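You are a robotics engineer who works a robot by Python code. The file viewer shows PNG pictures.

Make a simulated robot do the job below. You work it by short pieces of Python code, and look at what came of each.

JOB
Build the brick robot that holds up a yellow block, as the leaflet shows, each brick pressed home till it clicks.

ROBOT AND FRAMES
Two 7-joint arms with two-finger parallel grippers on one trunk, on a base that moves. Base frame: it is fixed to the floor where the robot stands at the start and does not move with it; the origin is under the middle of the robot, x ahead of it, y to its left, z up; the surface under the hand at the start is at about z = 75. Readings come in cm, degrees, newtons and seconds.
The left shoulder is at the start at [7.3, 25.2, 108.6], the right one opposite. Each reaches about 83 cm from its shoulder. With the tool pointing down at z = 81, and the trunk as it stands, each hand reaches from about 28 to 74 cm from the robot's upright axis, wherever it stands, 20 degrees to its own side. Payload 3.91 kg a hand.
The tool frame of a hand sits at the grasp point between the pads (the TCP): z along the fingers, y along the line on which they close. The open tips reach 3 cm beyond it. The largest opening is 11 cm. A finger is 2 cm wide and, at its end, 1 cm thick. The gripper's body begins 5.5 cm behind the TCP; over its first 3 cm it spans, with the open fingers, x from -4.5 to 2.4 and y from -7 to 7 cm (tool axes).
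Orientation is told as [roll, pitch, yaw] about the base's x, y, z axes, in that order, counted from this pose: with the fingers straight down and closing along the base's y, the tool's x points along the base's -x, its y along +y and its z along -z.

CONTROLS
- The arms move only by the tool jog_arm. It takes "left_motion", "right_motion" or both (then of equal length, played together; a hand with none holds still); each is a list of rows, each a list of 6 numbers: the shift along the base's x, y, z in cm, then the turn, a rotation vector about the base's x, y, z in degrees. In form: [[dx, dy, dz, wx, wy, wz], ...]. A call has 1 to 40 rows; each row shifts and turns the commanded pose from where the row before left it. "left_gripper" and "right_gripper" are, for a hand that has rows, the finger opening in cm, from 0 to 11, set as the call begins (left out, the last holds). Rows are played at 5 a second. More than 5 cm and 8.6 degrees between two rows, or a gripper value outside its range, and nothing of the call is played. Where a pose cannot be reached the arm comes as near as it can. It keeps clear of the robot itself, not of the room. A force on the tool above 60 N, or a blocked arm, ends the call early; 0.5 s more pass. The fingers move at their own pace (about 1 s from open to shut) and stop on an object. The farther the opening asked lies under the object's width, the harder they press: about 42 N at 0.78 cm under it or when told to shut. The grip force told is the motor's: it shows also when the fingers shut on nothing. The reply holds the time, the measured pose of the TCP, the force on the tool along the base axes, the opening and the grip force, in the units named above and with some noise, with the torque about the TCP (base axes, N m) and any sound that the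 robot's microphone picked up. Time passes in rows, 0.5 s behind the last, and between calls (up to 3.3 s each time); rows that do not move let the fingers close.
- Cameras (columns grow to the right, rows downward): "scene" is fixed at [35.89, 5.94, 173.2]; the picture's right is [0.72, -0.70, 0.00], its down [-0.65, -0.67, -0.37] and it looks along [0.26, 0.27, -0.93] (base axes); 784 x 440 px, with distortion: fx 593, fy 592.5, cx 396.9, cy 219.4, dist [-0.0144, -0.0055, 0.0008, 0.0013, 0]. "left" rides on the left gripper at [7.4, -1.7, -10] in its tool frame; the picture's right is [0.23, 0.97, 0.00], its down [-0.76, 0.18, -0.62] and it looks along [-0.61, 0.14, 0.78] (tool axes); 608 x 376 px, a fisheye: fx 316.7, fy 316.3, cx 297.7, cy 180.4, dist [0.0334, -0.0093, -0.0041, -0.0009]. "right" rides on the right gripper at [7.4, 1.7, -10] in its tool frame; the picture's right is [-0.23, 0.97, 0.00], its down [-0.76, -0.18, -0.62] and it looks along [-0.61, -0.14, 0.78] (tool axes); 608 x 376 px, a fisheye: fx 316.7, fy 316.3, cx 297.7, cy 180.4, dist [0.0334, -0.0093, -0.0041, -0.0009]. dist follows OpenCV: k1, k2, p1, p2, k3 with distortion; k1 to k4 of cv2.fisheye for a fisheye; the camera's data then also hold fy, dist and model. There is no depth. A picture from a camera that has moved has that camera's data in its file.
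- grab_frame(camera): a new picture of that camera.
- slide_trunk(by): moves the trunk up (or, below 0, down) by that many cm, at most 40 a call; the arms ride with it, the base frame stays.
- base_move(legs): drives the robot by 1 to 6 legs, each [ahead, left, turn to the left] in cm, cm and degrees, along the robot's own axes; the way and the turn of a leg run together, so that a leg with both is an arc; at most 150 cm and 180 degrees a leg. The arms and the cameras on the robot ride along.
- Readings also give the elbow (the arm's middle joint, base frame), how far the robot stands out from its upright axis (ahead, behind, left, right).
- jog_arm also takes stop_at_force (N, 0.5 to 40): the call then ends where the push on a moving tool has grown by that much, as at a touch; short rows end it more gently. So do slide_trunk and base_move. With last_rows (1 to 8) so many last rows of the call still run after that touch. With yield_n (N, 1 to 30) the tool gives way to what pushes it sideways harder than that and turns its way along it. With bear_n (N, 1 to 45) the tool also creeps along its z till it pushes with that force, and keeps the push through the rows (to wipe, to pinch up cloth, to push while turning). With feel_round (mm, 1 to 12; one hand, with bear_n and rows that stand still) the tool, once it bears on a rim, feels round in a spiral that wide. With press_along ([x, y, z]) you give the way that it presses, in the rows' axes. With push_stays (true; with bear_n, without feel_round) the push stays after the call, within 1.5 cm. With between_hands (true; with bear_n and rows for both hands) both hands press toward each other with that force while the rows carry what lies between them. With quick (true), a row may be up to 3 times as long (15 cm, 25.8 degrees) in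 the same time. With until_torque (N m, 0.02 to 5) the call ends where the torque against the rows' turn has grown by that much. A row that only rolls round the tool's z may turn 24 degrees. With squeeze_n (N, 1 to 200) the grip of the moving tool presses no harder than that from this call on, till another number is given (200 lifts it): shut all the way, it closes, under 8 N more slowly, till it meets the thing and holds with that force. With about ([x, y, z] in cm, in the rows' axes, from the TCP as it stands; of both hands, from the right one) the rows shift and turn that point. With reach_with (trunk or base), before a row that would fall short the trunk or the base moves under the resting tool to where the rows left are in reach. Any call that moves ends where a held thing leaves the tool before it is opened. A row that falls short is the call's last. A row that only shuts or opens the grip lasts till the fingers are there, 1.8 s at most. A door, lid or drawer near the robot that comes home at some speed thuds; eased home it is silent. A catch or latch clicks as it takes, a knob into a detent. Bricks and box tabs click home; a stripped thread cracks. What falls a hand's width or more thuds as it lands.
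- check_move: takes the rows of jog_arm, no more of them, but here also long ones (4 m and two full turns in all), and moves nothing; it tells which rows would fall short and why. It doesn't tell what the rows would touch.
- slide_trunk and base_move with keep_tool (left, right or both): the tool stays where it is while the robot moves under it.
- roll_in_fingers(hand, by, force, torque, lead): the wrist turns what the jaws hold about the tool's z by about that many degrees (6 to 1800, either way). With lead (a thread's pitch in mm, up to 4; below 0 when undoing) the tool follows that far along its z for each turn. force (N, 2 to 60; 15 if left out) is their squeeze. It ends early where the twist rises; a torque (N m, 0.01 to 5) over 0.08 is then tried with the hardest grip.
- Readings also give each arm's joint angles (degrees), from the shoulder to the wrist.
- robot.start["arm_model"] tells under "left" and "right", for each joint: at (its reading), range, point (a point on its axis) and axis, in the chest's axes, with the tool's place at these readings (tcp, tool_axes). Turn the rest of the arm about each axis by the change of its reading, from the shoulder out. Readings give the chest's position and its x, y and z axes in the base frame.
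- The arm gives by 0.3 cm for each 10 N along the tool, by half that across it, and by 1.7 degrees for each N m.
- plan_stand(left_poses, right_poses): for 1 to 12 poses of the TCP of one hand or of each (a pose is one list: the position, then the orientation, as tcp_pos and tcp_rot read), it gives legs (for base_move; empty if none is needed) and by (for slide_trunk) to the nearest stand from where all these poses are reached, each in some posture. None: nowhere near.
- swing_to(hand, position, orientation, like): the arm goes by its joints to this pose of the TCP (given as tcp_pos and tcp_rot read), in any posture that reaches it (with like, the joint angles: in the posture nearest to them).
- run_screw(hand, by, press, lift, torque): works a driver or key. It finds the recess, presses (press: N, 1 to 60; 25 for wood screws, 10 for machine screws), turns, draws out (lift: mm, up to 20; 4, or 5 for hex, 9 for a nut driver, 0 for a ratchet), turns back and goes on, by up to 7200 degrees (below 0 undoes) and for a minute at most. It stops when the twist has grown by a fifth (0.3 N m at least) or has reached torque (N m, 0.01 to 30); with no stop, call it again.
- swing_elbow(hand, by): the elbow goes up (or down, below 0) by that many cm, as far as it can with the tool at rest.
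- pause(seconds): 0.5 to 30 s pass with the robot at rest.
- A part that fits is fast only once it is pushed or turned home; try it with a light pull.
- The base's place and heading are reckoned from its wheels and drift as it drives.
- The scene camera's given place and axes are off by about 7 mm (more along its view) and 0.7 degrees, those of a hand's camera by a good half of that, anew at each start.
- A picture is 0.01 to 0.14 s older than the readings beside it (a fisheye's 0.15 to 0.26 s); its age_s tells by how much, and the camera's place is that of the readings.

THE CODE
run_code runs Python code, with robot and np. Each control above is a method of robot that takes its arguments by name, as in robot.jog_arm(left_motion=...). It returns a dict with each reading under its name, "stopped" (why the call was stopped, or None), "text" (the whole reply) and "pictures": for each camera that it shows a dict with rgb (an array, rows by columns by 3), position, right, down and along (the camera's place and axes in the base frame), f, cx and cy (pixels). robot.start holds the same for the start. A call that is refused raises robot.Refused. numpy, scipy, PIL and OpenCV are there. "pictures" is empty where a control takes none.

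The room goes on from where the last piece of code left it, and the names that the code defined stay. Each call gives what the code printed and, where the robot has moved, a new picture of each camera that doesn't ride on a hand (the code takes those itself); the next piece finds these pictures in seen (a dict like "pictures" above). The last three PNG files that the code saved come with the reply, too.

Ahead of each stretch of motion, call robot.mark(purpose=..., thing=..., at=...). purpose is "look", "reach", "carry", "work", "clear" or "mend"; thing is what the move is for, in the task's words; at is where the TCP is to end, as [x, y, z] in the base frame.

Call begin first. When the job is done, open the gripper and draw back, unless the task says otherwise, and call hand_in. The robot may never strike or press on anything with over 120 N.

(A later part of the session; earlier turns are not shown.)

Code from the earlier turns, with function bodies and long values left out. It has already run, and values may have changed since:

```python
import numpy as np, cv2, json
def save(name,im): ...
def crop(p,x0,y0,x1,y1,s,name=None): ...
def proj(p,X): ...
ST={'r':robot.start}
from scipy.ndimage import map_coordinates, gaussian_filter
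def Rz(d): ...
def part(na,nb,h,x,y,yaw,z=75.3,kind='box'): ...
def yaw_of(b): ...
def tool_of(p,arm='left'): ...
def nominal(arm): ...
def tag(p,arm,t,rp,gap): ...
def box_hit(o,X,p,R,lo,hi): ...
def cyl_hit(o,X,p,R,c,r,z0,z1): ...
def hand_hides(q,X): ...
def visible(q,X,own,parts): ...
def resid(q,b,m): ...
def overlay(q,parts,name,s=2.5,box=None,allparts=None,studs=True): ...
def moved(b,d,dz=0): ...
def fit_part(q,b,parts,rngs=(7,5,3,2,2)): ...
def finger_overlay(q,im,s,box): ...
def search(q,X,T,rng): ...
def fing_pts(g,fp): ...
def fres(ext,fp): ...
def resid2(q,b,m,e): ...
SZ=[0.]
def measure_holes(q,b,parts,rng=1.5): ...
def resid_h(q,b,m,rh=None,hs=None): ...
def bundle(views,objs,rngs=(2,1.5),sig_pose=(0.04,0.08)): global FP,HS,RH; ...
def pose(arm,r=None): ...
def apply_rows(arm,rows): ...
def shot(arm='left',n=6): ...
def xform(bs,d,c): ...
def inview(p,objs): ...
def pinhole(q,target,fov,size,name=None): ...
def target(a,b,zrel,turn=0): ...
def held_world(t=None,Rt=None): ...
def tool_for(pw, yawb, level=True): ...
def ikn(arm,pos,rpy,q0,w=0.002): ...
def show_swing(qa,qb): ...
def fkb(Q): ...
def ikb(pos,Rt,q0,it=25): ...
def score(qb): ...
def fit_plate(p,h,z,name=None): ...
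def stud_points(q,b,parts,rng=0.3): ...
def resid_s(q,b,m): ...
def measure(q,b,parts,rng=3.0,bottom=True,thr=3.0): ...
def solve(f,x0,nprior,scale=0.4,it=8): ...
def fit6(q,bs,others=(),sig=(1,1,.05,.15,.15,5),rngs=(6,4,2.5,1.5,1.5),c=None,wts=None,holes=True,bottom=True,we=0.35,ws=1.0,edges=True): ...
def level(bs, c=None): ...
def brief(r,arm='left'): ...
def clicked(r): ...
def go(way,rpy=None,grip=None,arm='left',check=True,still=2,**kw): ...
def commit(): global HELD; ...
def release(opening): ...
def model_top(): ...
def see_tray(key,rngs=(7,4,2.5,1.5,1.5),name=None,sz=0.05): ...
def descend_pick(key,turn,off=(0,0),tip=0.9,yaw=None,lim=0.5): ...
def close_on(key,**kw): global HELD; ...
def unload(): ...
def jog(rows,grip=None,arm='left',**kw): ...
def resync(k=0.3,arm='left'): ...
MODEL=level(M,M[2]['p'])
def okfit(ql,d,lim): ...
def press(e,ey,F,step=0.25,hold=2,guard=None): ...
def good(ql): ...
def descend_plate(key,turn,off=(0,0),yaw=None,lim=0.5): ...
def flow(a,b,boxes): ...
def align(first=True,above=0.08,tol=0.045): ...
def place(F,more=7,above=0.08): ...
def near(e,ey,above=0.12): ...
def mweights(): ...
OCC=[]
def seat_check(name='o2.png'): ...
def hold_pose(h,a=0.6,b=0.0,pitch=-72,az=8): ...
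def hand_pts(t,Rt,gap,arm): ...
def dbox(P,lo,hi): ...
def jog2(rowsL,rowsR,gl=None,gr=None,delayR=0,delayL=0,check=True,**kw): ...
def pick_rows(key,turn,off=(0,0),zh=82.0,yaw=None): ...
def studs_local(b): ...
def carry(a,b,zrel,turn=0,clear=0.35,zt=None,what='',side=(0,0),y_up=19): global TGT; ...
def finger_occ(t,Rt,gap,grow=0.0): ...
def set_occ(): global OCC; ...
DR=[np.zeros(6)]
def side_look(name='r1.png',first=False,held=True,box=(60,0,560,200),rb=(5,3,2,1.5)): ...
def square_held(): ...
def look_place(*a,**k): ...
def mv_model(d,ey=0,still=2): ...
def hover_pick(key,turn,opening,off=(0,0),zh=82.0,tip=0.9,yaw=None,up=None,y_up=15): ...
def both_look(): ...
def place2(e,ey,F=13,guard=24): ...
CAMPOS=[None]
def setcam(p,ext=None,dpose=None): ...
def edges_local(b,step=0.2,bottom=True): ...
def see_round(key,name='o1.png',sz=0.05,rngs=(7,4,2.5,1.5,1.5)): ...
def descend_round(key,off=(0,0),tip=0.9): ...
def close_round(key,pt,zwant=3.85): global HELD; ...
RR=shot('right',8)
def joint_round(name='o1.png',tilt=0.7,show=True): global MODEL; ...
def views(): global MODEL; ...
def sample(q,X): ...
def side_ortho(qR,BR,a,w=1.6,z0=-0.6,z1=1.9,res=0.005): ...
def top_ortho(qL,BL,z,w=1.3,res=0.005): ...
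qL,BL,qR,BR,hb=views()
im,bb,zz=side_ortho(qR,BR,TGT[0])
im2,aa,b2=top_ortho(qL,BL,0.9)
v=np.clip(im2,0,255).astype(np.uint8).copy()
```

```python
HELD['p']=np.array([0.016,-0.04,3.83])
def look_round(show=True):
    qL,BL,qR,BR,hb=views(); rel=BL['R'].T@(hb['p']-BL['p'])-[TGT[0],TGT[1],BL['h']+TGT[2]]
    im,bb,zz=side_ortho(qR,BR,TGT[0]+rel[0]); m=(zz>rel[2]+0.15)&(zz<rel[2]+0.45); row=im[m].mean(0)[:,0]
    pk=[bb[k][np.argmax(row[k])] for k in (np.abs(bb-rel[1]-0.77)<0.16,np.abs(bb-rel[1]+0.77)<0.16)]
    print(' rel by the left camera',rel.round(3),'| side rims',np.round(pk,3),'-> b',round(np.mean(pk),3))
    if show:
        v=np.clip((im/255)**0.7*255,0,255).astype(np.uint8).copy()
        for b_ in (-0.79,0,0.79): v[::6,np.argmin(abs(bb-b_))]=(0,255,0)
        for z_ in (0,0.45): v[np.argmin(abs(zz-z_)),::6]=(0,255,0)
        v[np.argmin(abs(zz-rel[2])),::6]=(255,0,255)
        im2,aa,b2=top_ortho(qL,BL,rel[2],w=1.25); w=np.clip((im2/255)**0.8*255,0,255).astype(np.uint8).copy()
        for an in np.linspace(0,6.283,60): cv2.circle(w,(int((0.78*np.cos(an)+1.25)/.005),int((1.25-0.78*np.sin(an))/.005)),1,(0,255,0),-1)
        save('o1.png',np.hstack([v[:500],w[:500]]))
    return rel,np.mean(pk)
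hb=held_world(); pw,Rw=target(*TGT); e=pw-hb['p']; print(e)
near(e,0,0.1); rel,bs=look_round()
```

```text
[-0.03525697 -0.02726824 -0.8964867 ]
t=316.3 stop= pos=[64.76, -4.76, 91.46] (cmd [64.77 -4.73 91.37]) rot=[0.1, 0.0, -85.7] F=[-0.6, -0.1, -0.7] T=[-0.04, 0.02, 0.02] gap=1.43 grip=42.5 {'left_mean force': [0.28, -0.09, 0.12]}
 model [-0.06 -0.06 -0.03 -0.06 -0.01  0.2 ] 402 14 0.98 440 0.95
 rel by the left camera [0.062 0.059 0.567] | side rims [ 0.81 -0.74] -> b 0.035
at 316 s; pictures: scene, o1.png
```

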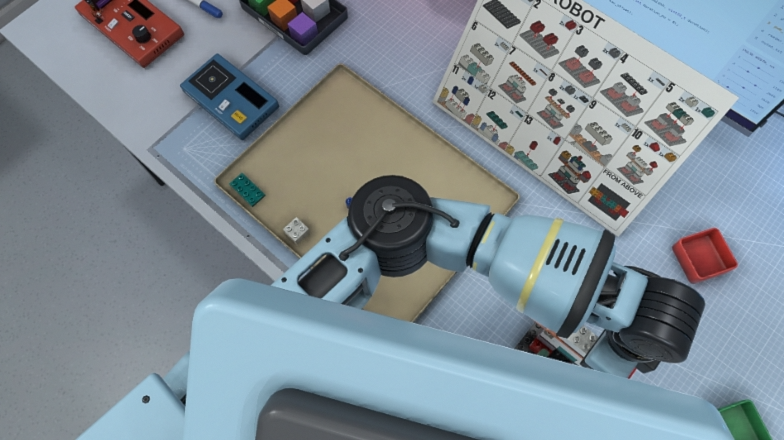

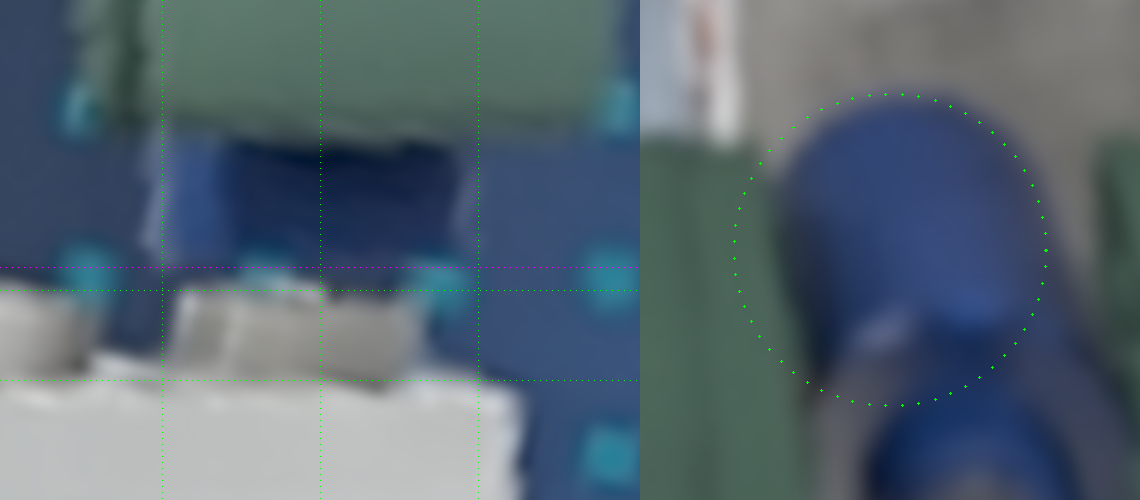

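```python
def press_round(rel,bs,F=6.5,k=0.85):
    e=-(MODEL[0]['R']@np.array([k*rel[0],k*(rel[1]+bs)/2,rel[2]]))
    r=press(e,0,F,step=0.15,guard=14); ok=clicked(r); print('CLICK' if ok else 'NO CLICK'); look_round(); return ok
ok=press_round(rel,bs)
```

```text
t=318.6 stop=stopped in row 9 (left hand): the force on the tool changed by as much as was asked; the commanded pose now li pos=[64.75, -4.81, 91.27] (cmd [64.75 -4.81 91.27]) rot=[0.4, -0.2, -85.7] F=[-0.4, 0.7, 1.6] T=[0.02, -0.02, 0.0] gap=1.43 grip=42.2 {'left_mean force': [1.23, -0.58, 13.51]}
NO CLICK
 model [ 0.01 -0.09  0.05  0.03 -0.19 -0.01] 363 15 0.97 443 0.94
 rel by the left camera [0.06  0.06  0.415] | side rims [ 0.79 -0.76] -> b 0.015
code103:9: RuntimeWarning: invalid value encountered in power
  v=np.clip((im/255)**0.7*255,0,255).astype(np.uint8).copy()
code103:9: RuntimeWarning: invalid value encountered in cast
  v=np.clip((im/255)**0.7*255,0,255).astype(np.uint8).copy()
at 319 s; pictures: scene, o1.png
```

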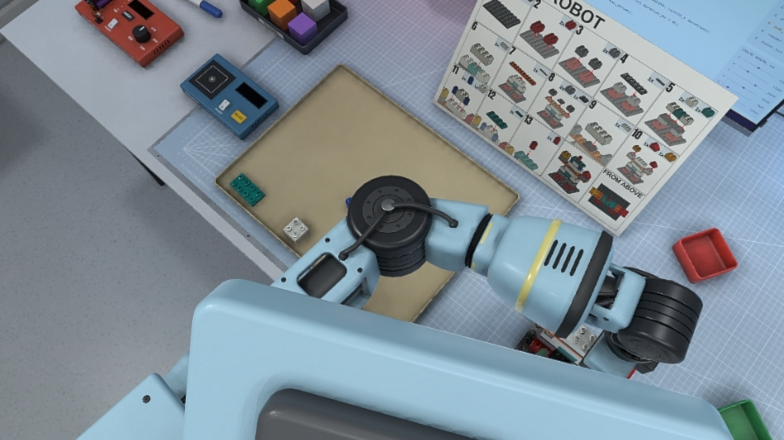

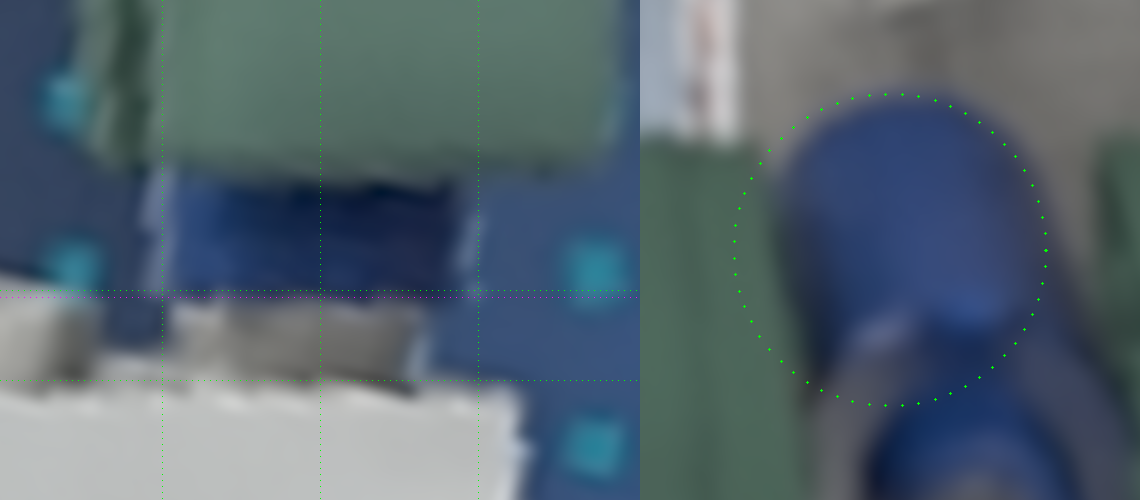

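```python
import warnings; warnings.filterwarnings('ignore')
robot.mark(purpose='mend',thing='blue round brick: line it up with its stud',at=[64.7,-4.8,91.3])
w=MODEL[0]['R']@[-0.09,-0.03,0]
r=jog([[0,0,0.1,0,0,0],[w[0],w[1],0,0,0,0]]+[[0]*6]*2); rel,bs=look_round()
```

```text
t=319.4 stop= pos=[64.63, -4.86, 91.28] (cmd [64.66 -4.85 91.37]) rot=[0.3, -0.2, -85.7] F=[-0.4, -0.8, -0.1] T=[0.02, -0.01, 0.01] gap=1.43 grip=41.8 {'left_mean force': [-0.09, 0.17, -0.15]}
 model [-0.    0.01  0.07  0.02 -0.16 -0.03] 374 15 0.94 447 0.98
 rel by the left camera [-0.029  0.016  0.444] | side rims [ 0.75  -0.795] -> b -0.022
at 319 s; pictures: scene, o1.png
```

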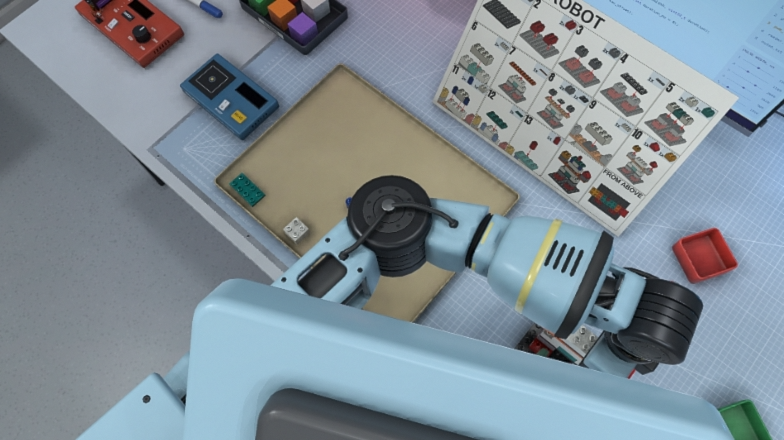

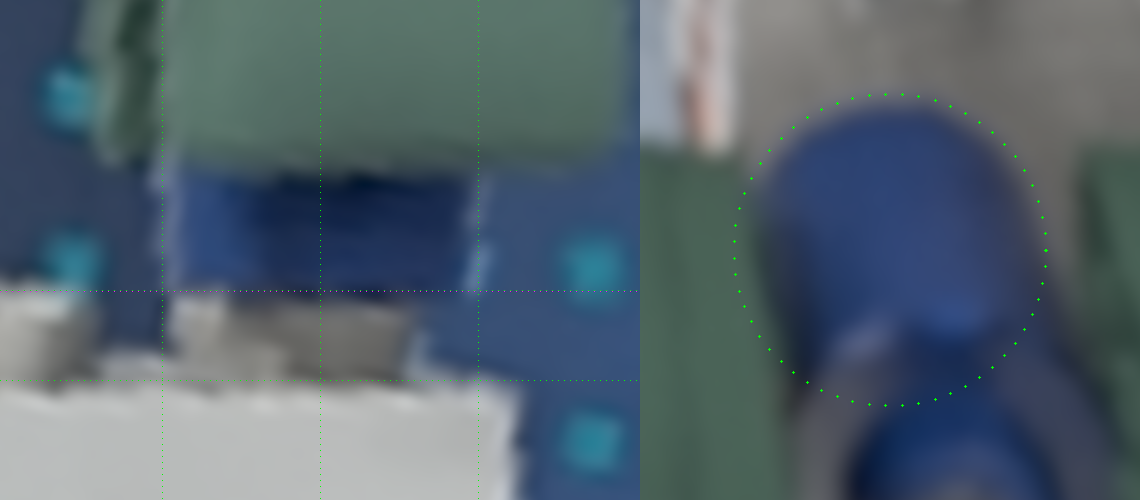

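```python
robot.mark(purpose='work',thing='press the blue round brick home',at=[64.7,-4.85,90.85])
r=jog([[0.01,0.015,-0.14,0,0,0]]+[[0,0,-0.14,0,0,0]]*5+[[0]*6]*2,stop_at_force=16); print(clicked(r)); rel,bs=look_round()
```

```text
t=321.2 stop= pos=[64.7, -4.91, 90.84] (cmd [64.67 -4.83 90.53]) rot=[0.4, -0.2, -85.7] F=[0.1, 0.2, 8.3] T=[0.08, 0.02, -0.04] gap=1.43 grip=41.5 {'left_mean force': [0.07, 0.81, 7.68], 'heard': 'click'}
True
 model [-0.03  0.04 -0.25  0.1  -0.24 -0.05] 378 14 0.97 451 0.96
 rel by the left camera [ 0.011 -0.017 -0.149] | side rims [ 0.805 -0.8  ] -> b 0.003
at 321 s; pictures: scene, o1.png
```

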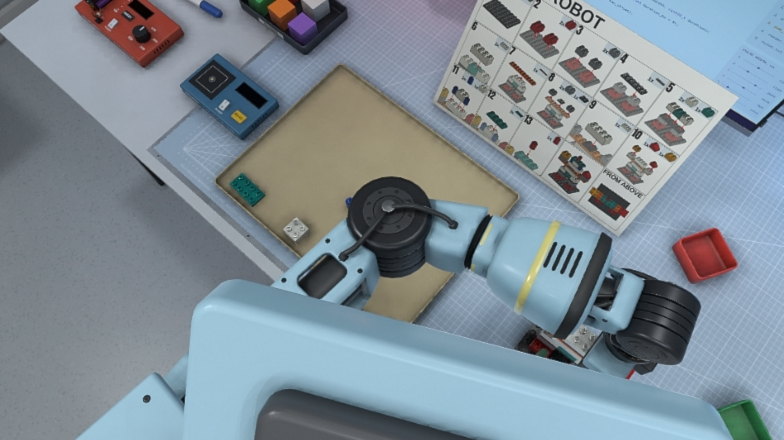

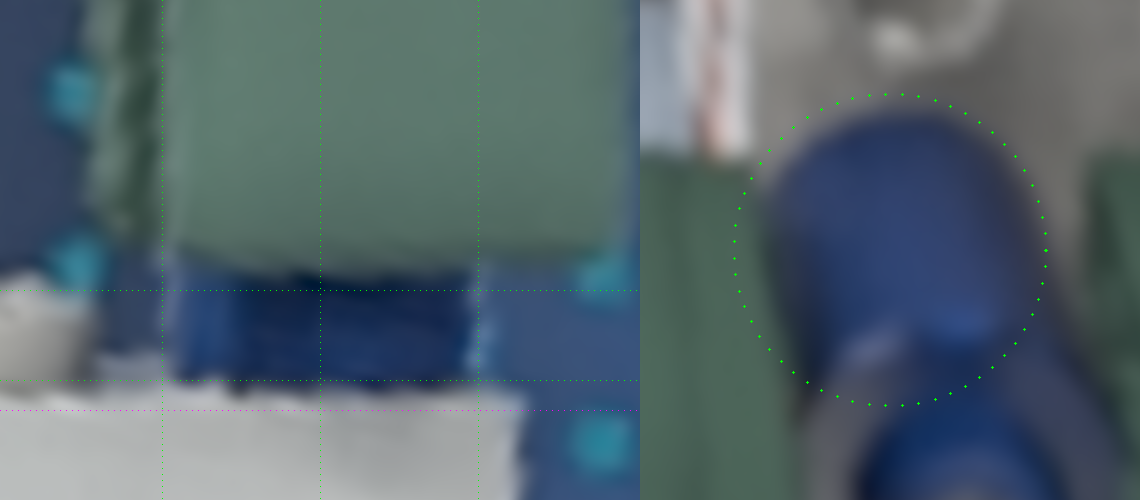

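```python
def fixz(z=74.86):
    global MODEL
    dz=z-MODEL[0]['p'][2]; MODEL=xform(MODEL,np.array([0,0,dz,0,0,0.]),MODEL[0]['p']); DR[0]=DR[0]-np.array([0,0,dz,0,0,0])
fixz()
unload(); r=release(2.6)
hover_pick('wh_f2',0,4.3)
descend_pick('wh_f2',0); close_on('wh_f2'); square_held()
rel=side_look(held=False,box=(170,0,470,140))
```

```text
t=321.8 stop= pos=[64.71, -4.9, 90.85] (cmd [64.67 -4.83 90.96]) rot=[0.3, -0.2, -85.7] F=[-0.3, 0.8, -0.9] T=[0.02, 0.01, 0.01] gap=1.43 grip=42.0 
t=322.4 stop= pos=[64.74, -4.7, 90.93] (cmd [64.67 -4.83 90.96]) rot=[0.3, -0.2, -85.7] F=[-0.3, -0.1, -0.6] T=[-0.01, 0.0, 0.02] gap=2.63 grip=0.2 {'left_mean force': [-0.2, 0.1, -0.24]}
t=323.9 stop= pos=[64.63, -0.45, 95.04] (cmd [64.32 -0.46 95.08]) rot=[0.4, -0.2, -85.7] F=[0.1, -0.2, 0.7] T=[-0.01, 0.05, -0.02] gap=2.63 grip=0.0 
t=328.3 stop= pos=[48.8, 43.82, 82.01] (cmd [48.85 43.83 82.  ]) rot=[-0.4, -0.1, 0.5] F=[0.2, 0.1, -0.4] T=[0.02, 0.01, 0.02] gap=4.33 grip=0.1 {'left_mean force': [-0.17, -0.55, -0.38]}
 see wh_f2 [48.8  43.73 75.23] 0.5 d [-0.04 -0.1   0.05 -0.   -0.   -0.12] {'rms': 0.37, 'n': 75, 'ns': 4, 'srms': 0.6, 'sd': array([0.023, 0.01 , 0.044, 0.05 , 0.05 , 0.459]), 'inl': 0.86}
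t=330.1 stop= pos=[48.95, 43.74, 78.92] (cmd [48.8  43.73 79.13]) rot=[-0.4, 0.0, 0.4] F=[-0.3, -0.5, 0.6] T=[0.0, 0.0, 0.0] gap=4.33 grip=0.0 
 see wh_f2 [48.71 43.76 75.32] 0.9 d [-0.09  0.04  0.09 -0.   -0.    0.39] {'rms': 0.24, 'n': 77, 'ns': 4, 'srms': 0.5, 'sd': array([0.033, 0.013, 0.052, 0.05 , 0.05 , 0.49 ]), 'inl': 0.95}
t=330.8 stop= pos=[48.94, 43.74, 78.92] (cmd [48.8  43.73 79.13]) rot=[-0.4, 0.0, 0.4] F=[0.1, -0.1, 0.0] T=[-0.02, 0.02, -0.03] gap=3.0 grip=42.0 {'left_mean force': [-0.38, 0.2, 0.0]}
 held [ 0.078 -0.015  3.758] d [ 0.02 -0.02  0.05  0.03 -0.07 -0.14] {'rms': 0.31, 'n': 48, 'ns': 3, 'srms': 0.52, 'sd': array([0.037, 0.023, 0.058, 0.287, 0.286, 0.699]), 'inl': 0.91}
 side: model [-0.04  0.44 -0.02  0.02  0.44 -0.04] {'rms': 0.35, 'n': 499, 'ns': 0, 'srms': 0, 'sd': array([0.013, 0.005, 0.003, 0.031, 0.143, 0.119]), 'inl': 0.92}
at 331 s; pictures: scene, o1.png, o2.png, r1.png
```

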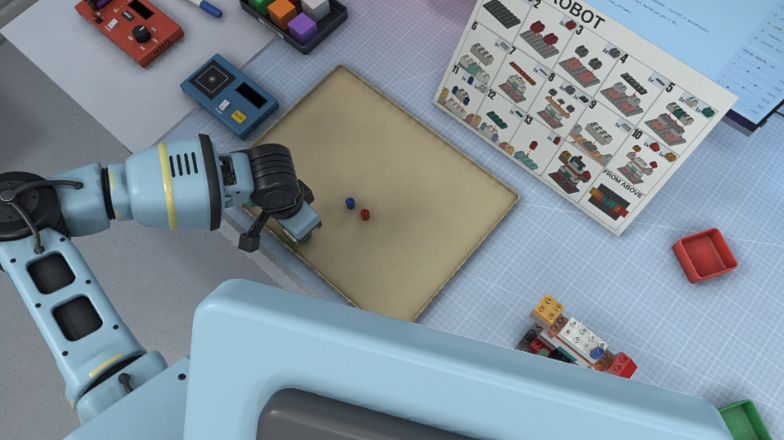

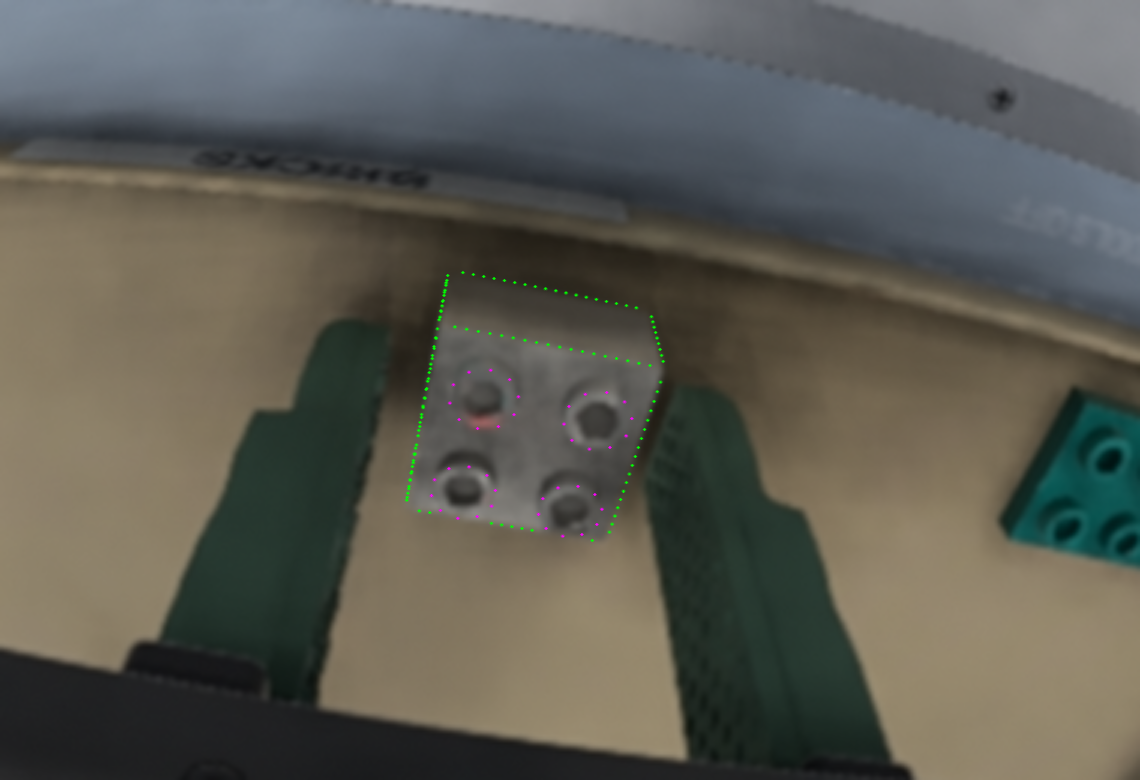

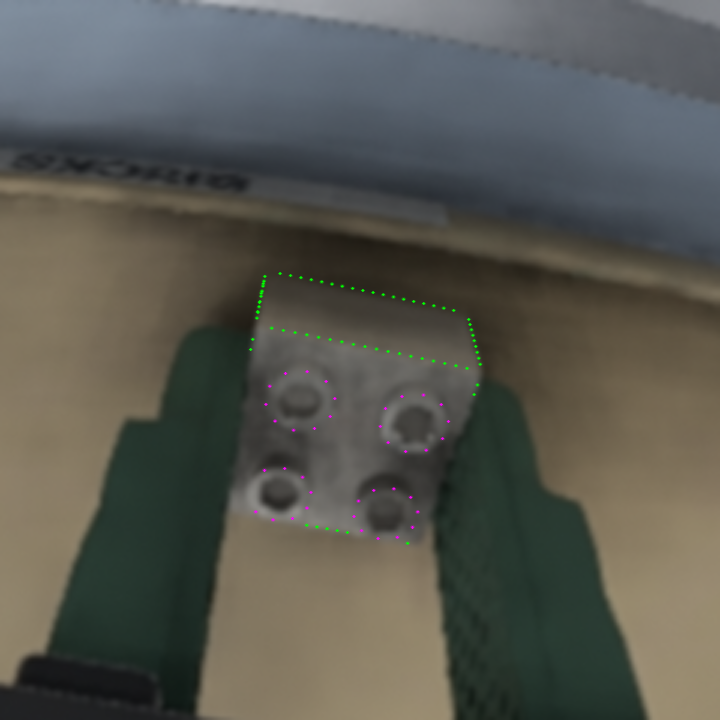

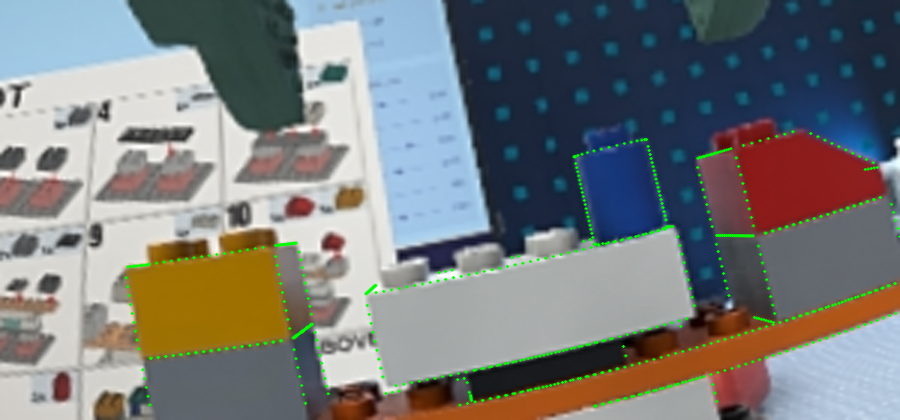

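```python
r=carry(0,0,11.52,turn=-90,side=(0,0.35),what=' to the middle of the face')
e,ey,ql,P=look_place(rngs=(7,5,3,2,1.5,1.5),sigm=(.5,.5,.2,.25,.25,1.5))
rel=side_look(box=(170,0,470,140))
```

```text
t=336.2 stop= pos=[65.38, -2.07, 91.43] (cmd [65.27 -2.09 91.56]) rot=[0.2, 0.1, -85.7] F=[-0.2, 0.1, -1.0] T=[0.0, 0.02, 0.0] gap=3.0 grip=41.7 {'left_mean force': [0.11, -0.1, 0.32]}
 model d [-0.   -0.1   0.17  0.01 -0.03  0.07] {'rms': 0.19, 'n': 416, 'ns': 12, 'srms': 0.2, 'sd': array([0.01 , 0.015, 0.045, 0.154, 0.11 , 0.11 ]), 'inl': 0.99}
 held [ 0.035 -0.039  3.752] d [-0.02 -0.04  0.01  0.01 -0.   -0.04] {'rms': 0.43, 'n': 49, 'ns': 3, 'srms': 0.7, 'sd': array([0.014, 0.02 , 0.023, 0.148, 0.147, 0.343]), 'inl': 0.84}
 to go [ 0.042 -0.407 -0.622] yaw 0.11 | plate [65.27 -2.47 75.03] 4.19
 side: brick vs seat [-0.011  0.454  0.726] dh [-0.    0.05  0.1  -0.   -0.   -0.  ] {'rms': 0.26, 'n': 30, 'ns': 0, 'srms': 0, 'sd': array([0.029, 0.009, 0.014, 0.269, 0.1  , 0.1  ]), 'inl': 0.97}
 side: model [-0.05  0.55 -0.21  0.06  0.06  0.1 ] {'rms': 0.36, 'n': 510, 'ns': 0, 'srms': 0, 'sd': array([0.013, 0.005, 0.003, 0.027, 0.134, 0.117]), 'inl': 0.9}
at 336 s; pictures: scene, o1.png, r1.png
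```

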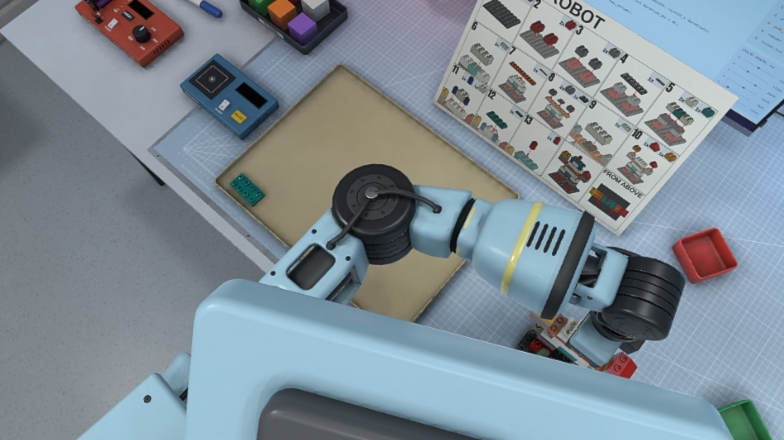

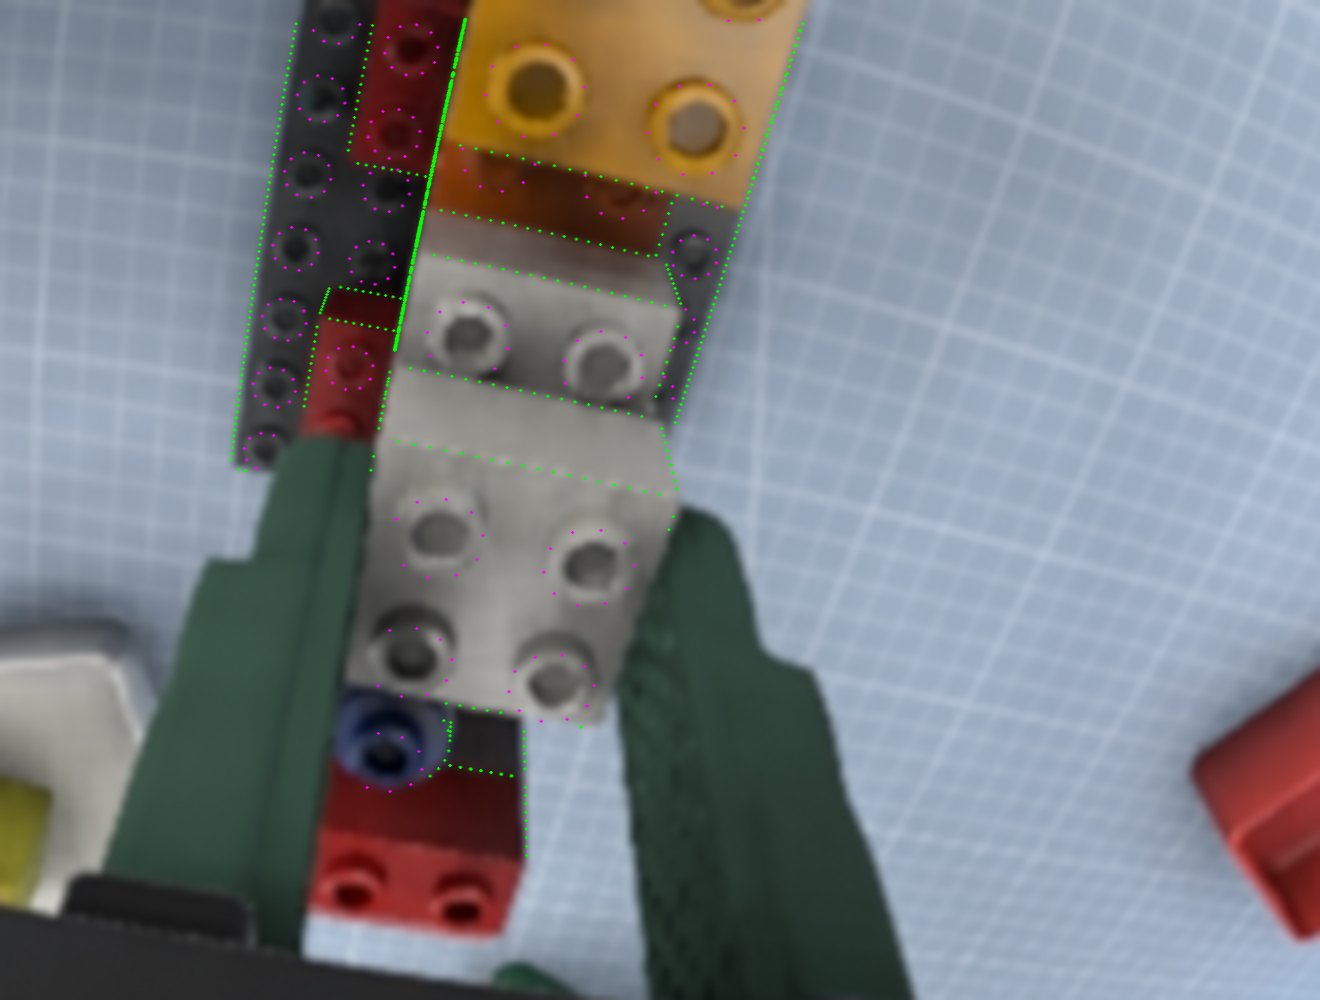

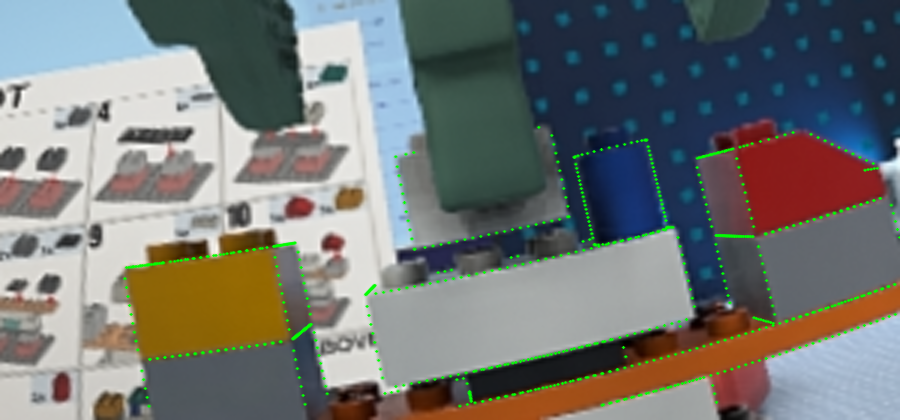

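```python
HELD['p']=HELD['p']+[0.055,-0.01,-0.10]
e=-(MODEL[0]['R']@np.array([-0.02,0.44,0.726]))
place2(e,0,F=14)
```

```text
t=337.1 stop= pos=[65.43, -2.39, 91.24] (cmd [65.32 -2.53 91.36]) rot=[0.2, 0.1, -85.7] F=[0.2, 0.0, -0.9] T=[0.02, -0.02, 0.0] gap=3.0 grip=41.4 {'left_mean force': [0.12, -0.03, 0.2]}
 model d [ 0.03  0.   -0.05  0.07 -0.07  0.  ] {'rms': 0.21, 'n': 423, 'ns': 11, 'srms': 0.32, 'sd': array([0.01 , 0.014, 0.036, 0.157, 0.109, 0.123]), 'inl': 0.97}
 held [ 0.096 -0.039  3.654] d [ 0.01  0.01 -0.    0.02  0.   -0.01] {'rms': 0.37, 'n': 50, 'ns': 3, 'srms': 0.74, 'sd': array([0.015, 0.02 , 0.024, 0.148, 0.148, 0.36 ]), 'inl': 0.82}
 to go [ 0.023 -0.028 -0.56 ] yaw 0.08 | plate [65.3  -2.46 74.98] 4.19
 side: brick vs seat [-0.025  0.019  0.516] dh [-0.   -0.01 -0.04  0.01 -0.   -0.  ] {'rms': 0.26, 'n': 29, 'ns': 0, 'srms': 0, 'sd': array([0.029, 0.01 , 0.015, 0.274, 0.1  , 0.1  ]), 'inl': 0.93}
 side: model [-0.06  0.54 -0.16  0.11 -0.02  0.11] {'rms': 0.31, 'n': 495, 'ns': 0, 'srms': 0, 'sd': array([0.013, 0.005, 0.003, 0.028, 0.129, 0.119]), 'inl': 0.94}
 combined [-0.015  0.012  0.516] left alone b 0.004
t=339.5 stop= pos=[65.44, -2.46, 90.72] (cmd [65.33 -2.53 90.12]) rot=[0.3, 0.1, -85.7] F=[-0.4, 0.9, 12.9] T=[0.12, 0.12, 0.01] gap=3.0 grip=42.3 {'left_mean force': [-0.23, 1.53, 13.67], 'heard': 'click'}
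t=339.5 stop= pos=[56.06, -2.94, 92.1] (cmd [56.16 -2.96 92.01]) rot=[-0.1, -71.3, 4.2] F=[0.3, -0.1, 0.8] T=[0.01, 0.07, -0.01] gap=6.02 grip=0.0 {'left_mean force': [-0.23, 1.53, 13.67], 'heard': 'click'}
 seat [-0.026  0.034 -0.04 ] if home [-0.031  0.058  0.   ] if on studs [-0.091  0.327  0.45 ] slip [-0.02  0.05  0.   -0.06 -0.06 -0.3 ] | model [ 0.12  0.12 -0.04  0.14 -0.27  0.1 ] 396 11 0.96
CLICK
at 340 s; pictures: scene, o1.png, o2.png, r1.png
```

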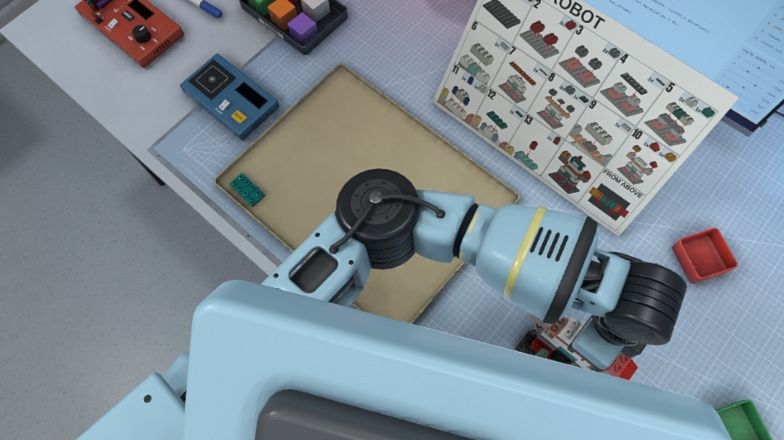

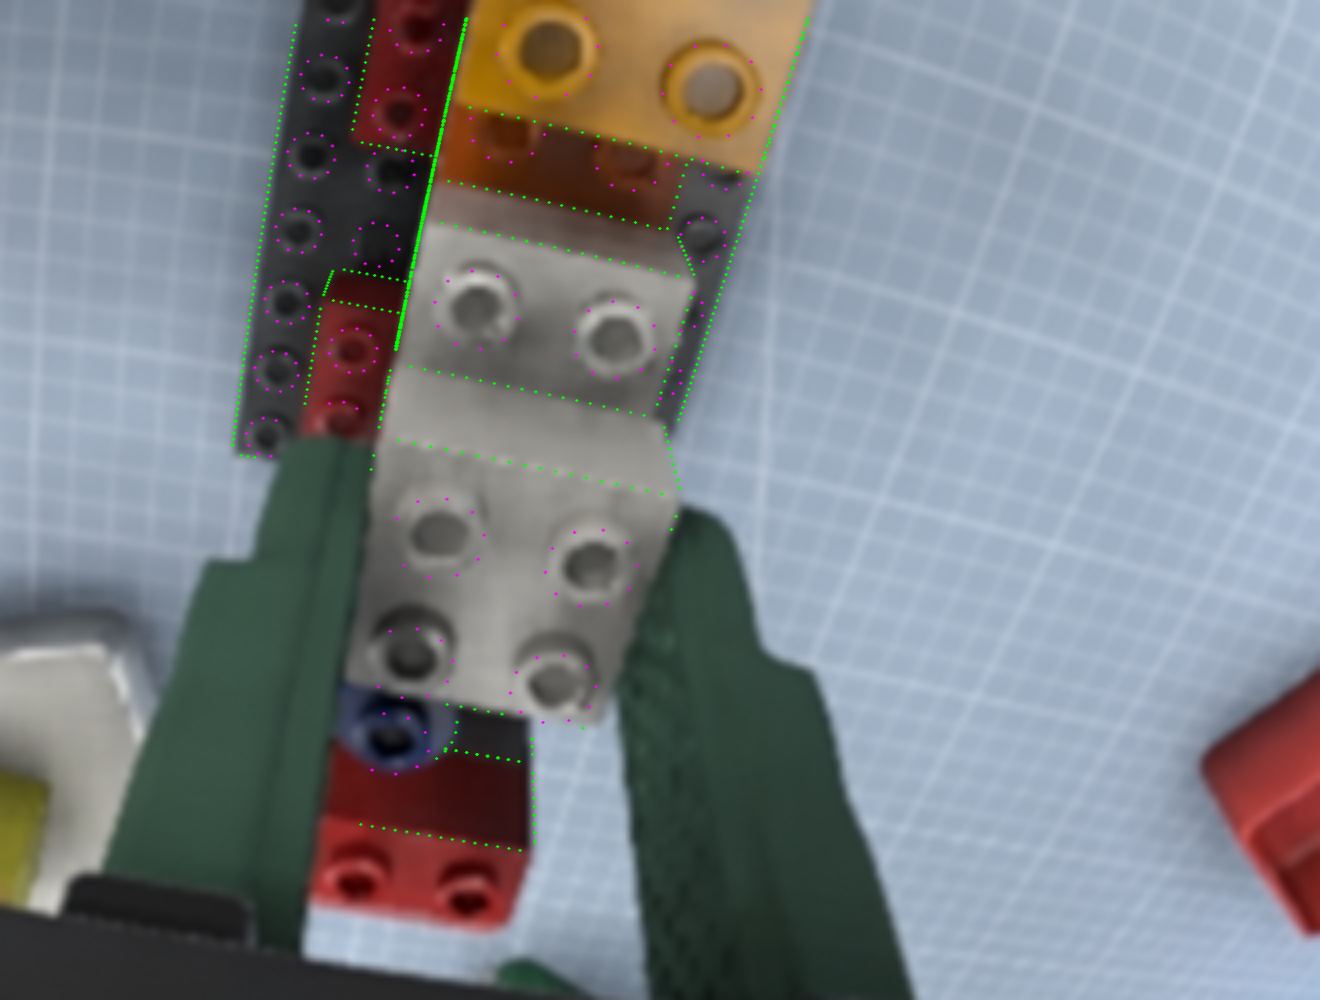

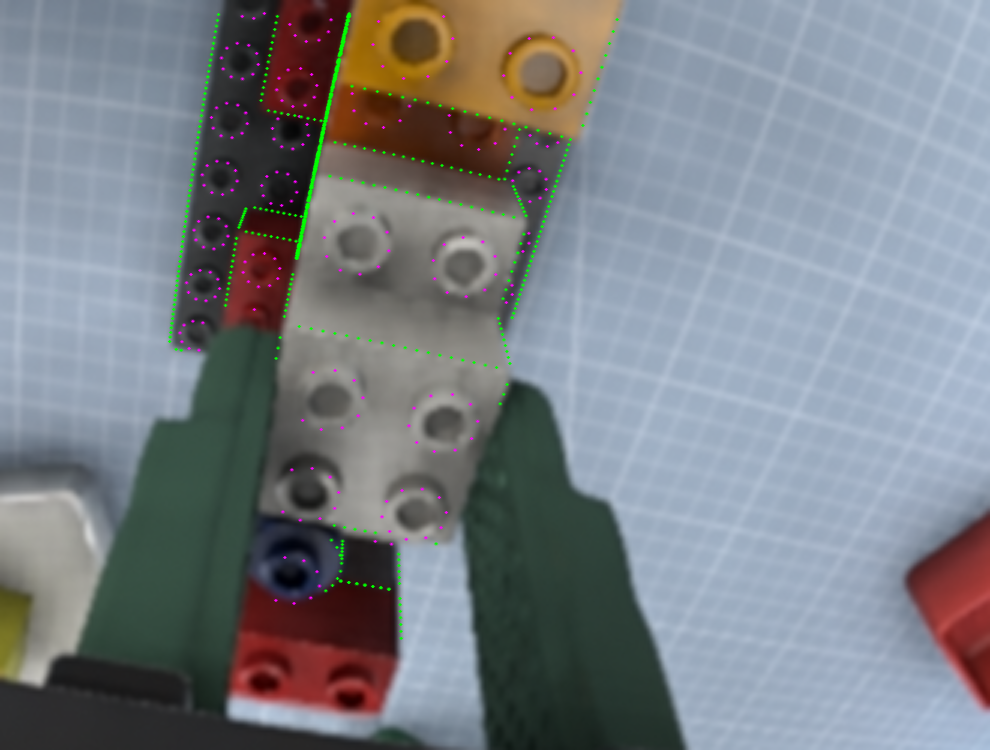

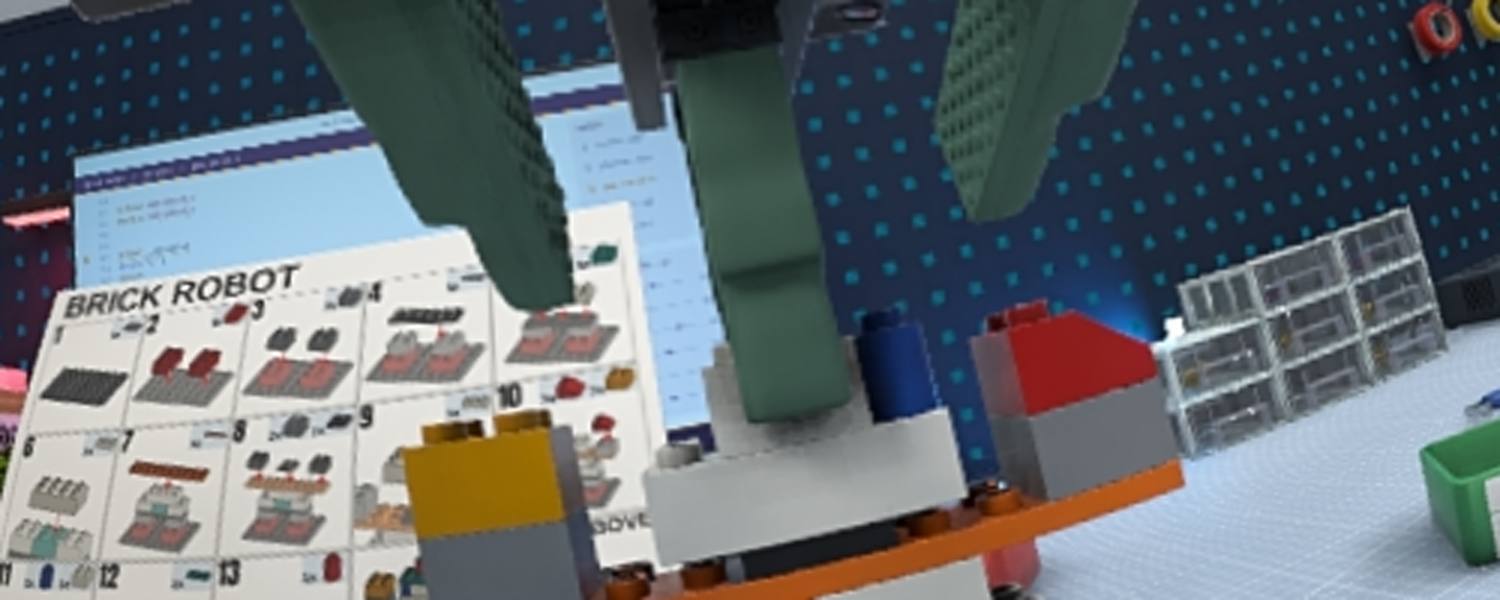

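```python
unload(); r=release(4.3)
hover_pick('blue2',-90,2.8,off=(0,0.42))
b,pt=descend_round('blue2',off=(0,0.42))
```

```text
t=340.2 stop= pos=[65.45, -2.46, 90.73] (cmd [65.33 -2.53 90.78]) rot=[0.2, 0.1, -85.7] F=[0.7, -0.5, 0.5] T=[0.02, -0.01, 0.03] gap=3.0 grip=41.8 
t=340.8 stop= pos=[65.45, -2.44, 90.73] (cmd [65.33 -2.53 90.78]) rot=[-0.1, -0.2, -85.7] F=[0.6, 0.4, 0.0] T=[0.01, 0.02, 0.0] gap=4.34 grip=0.1 {'left_mean force': [0.04, -0.06, 0.24]}
t=342.1 stop= pos=[65.42, 3.87, 95.15] (cmd [65.09  3.92 95.2 ]) rot=[0.0, -0.2, -85.8] F=[1.0, 0.4, -0.1] T=[-0.01, -0.04, 0.04] gap=4.34 grip=0.1 
t=345.1 stop= pos=[58.94, 41.31, 81.81] (cmd [58.74 41.31 82.  ]) rot=[-0.1, -0.2, -85.8] F=[0.0, 0.0, 0.3] T=[0.0, 0.01, -0.01] gap=2.84 grip=0.1 {'left_mean force': [0.71, 0.06, 0.09]}
 see blue2 [58.96 40.71 75.16] in tool [-0.58 -0.01  6.66] d [ 0.19 -0.18 -0.01 -0.   -0.   -0.  ] {'rms': 0.44, 'n': 67, 'ns': 1, 'srms': 0.75, 'sd': array([0.014, 0.038, 0.048, 0.05 , 0.05 , 0.05 ]), 'inl': 0.81}
t=346.9 stop= pos=[58.85, 41.15, 79.08] (cmd [58.93 41.13 79.07]) rot=[0.0, -0.2, -85.8] F=[0.3, -0.1, -0.6] T=[0.02, 0.0, 0.02] gap=2.84 grip=0.1 
 see blue2 [58.7  40.67 75.12] in tool [-0.45 -0.19  3.96] d [-0.26 -0.04 -0.03 -0.    0.    0.  ] {'rms': 0.6, 'n': 65, 'ns': 1, 'srms': 0.07, 'sd': array([0.017, 0.049, 0.07 , 0.05 , 0.05 , 0.05 ]), 'inl': 0.81}
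at 347 s; pictures: scene, o1.png
```

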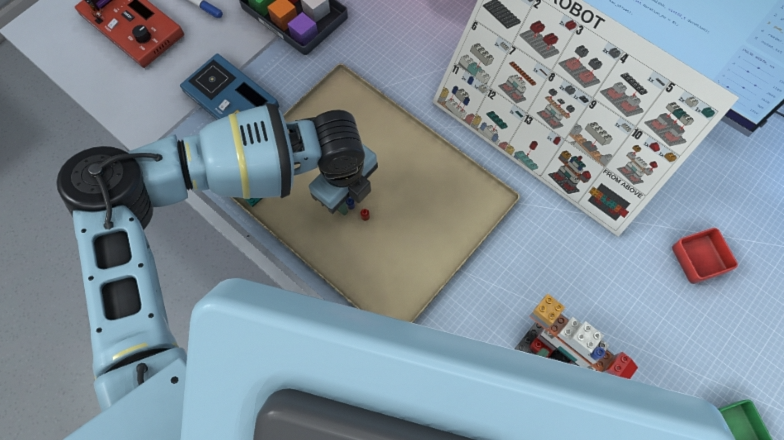

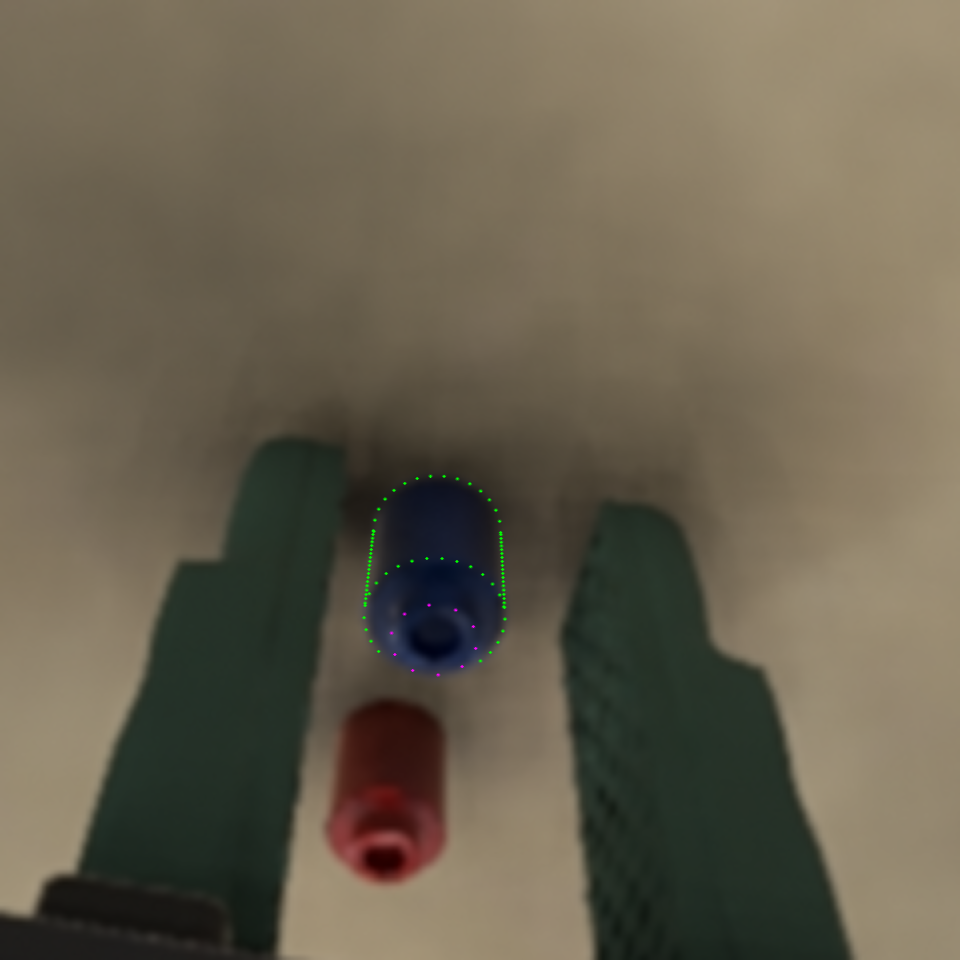

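```python
close_round('blue2',pt,zwant=3.9)
```

```text
t=347.7 stop= pos=[58.75, 41.29, 78.96] (cmd [58.78 41.12 79.01]) rot=[0.0, -0.2, -85.8] F=[-0.3, 0.5, 0.1] T=[0.03, -0.01, 0.0] gap=1.42 grip=41.8 
 held [-0.524 -0.013  3.842] d [ 0.    0.08 -0.    0.    0.   -0.  ] {'rms': 0.13, 'n': 10, 'ns': 0, 'srms': 0, 'sd': array([0.048, 0.06 , 0.059, 0.298, 0.1  , 0.05 ]), 'inl': 1.0}
at 348 s; pictures: scene, o2.png
```

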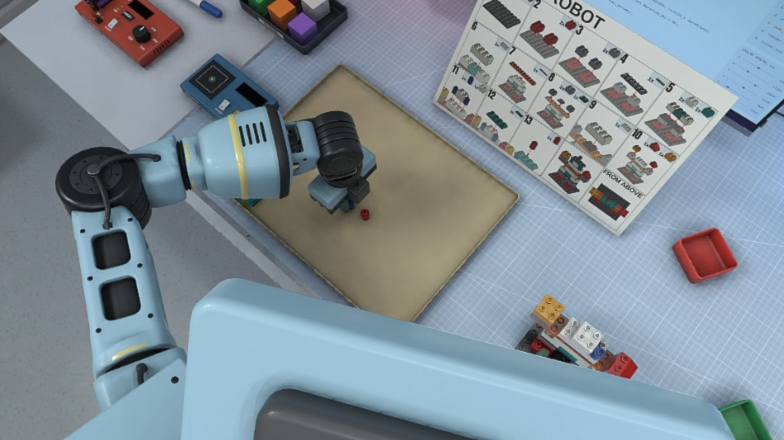

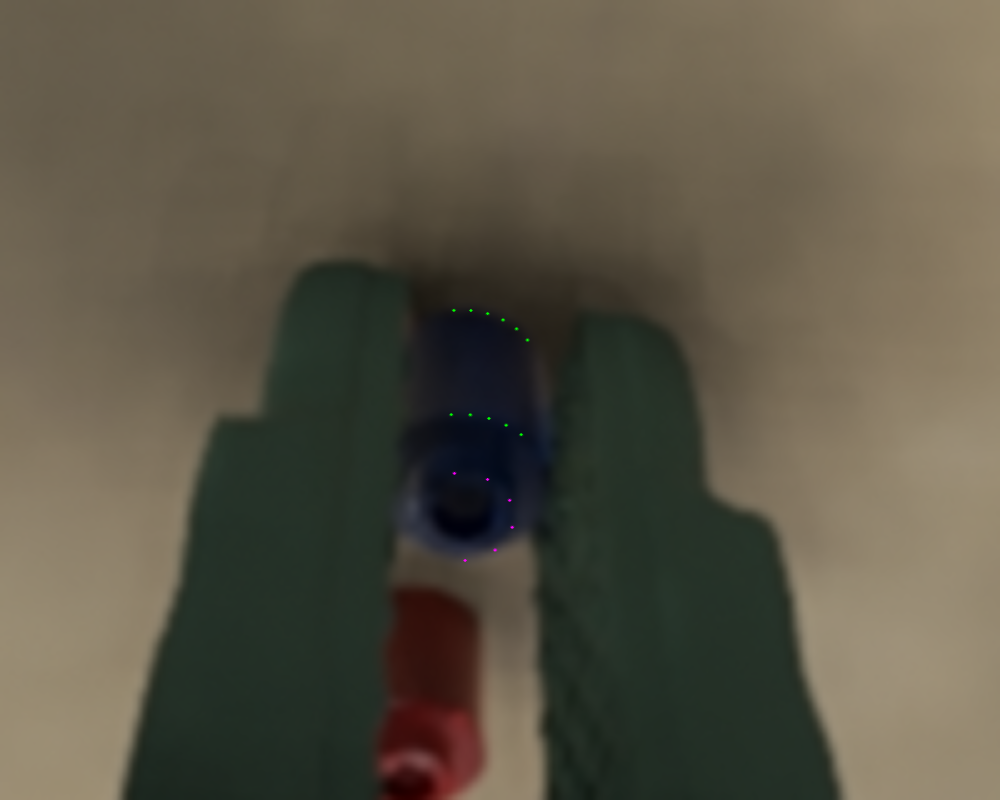

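```python
square_held(); HELD['p']=np.array([-0.44,-0.035,3.77])
r=carry(-0.8,2.4,11.52,turn=0,side=(0,0.28),what=' to the left eye')
rel,bs=look_round()
RR=shot('right',8); save('r2.png',crop(RR,250,0,450,120,6)[::-1,::-1])
PL=shot('left',8); save('o2.png',crop(PL,200,20,420,240,4))
```

```text
t=351.6 stop= pos=[64.37, 0.66, 91.6] (cmd [64.31  0.59 91.7 ]) rot=[0.0, -0.2, -85.8] F=[0.0, -0.1, -0.1] T=[-0.03, 0.01, 0.01] gap=1.42 grip=41.7 {'left_mean force': [0.39, -0.03, -0.2]}
 model [ 0.04 -0.01  0.01  0.04 -0.07  0.13] 461 14 0.93 531 0.91
 rel by the left camera [-0.037  0.292  0.779] | side rims [ 1.175 -0.515] -> b 0.33
at 352 s; pictures: scene, o1.png, r2.png, o2.png
```

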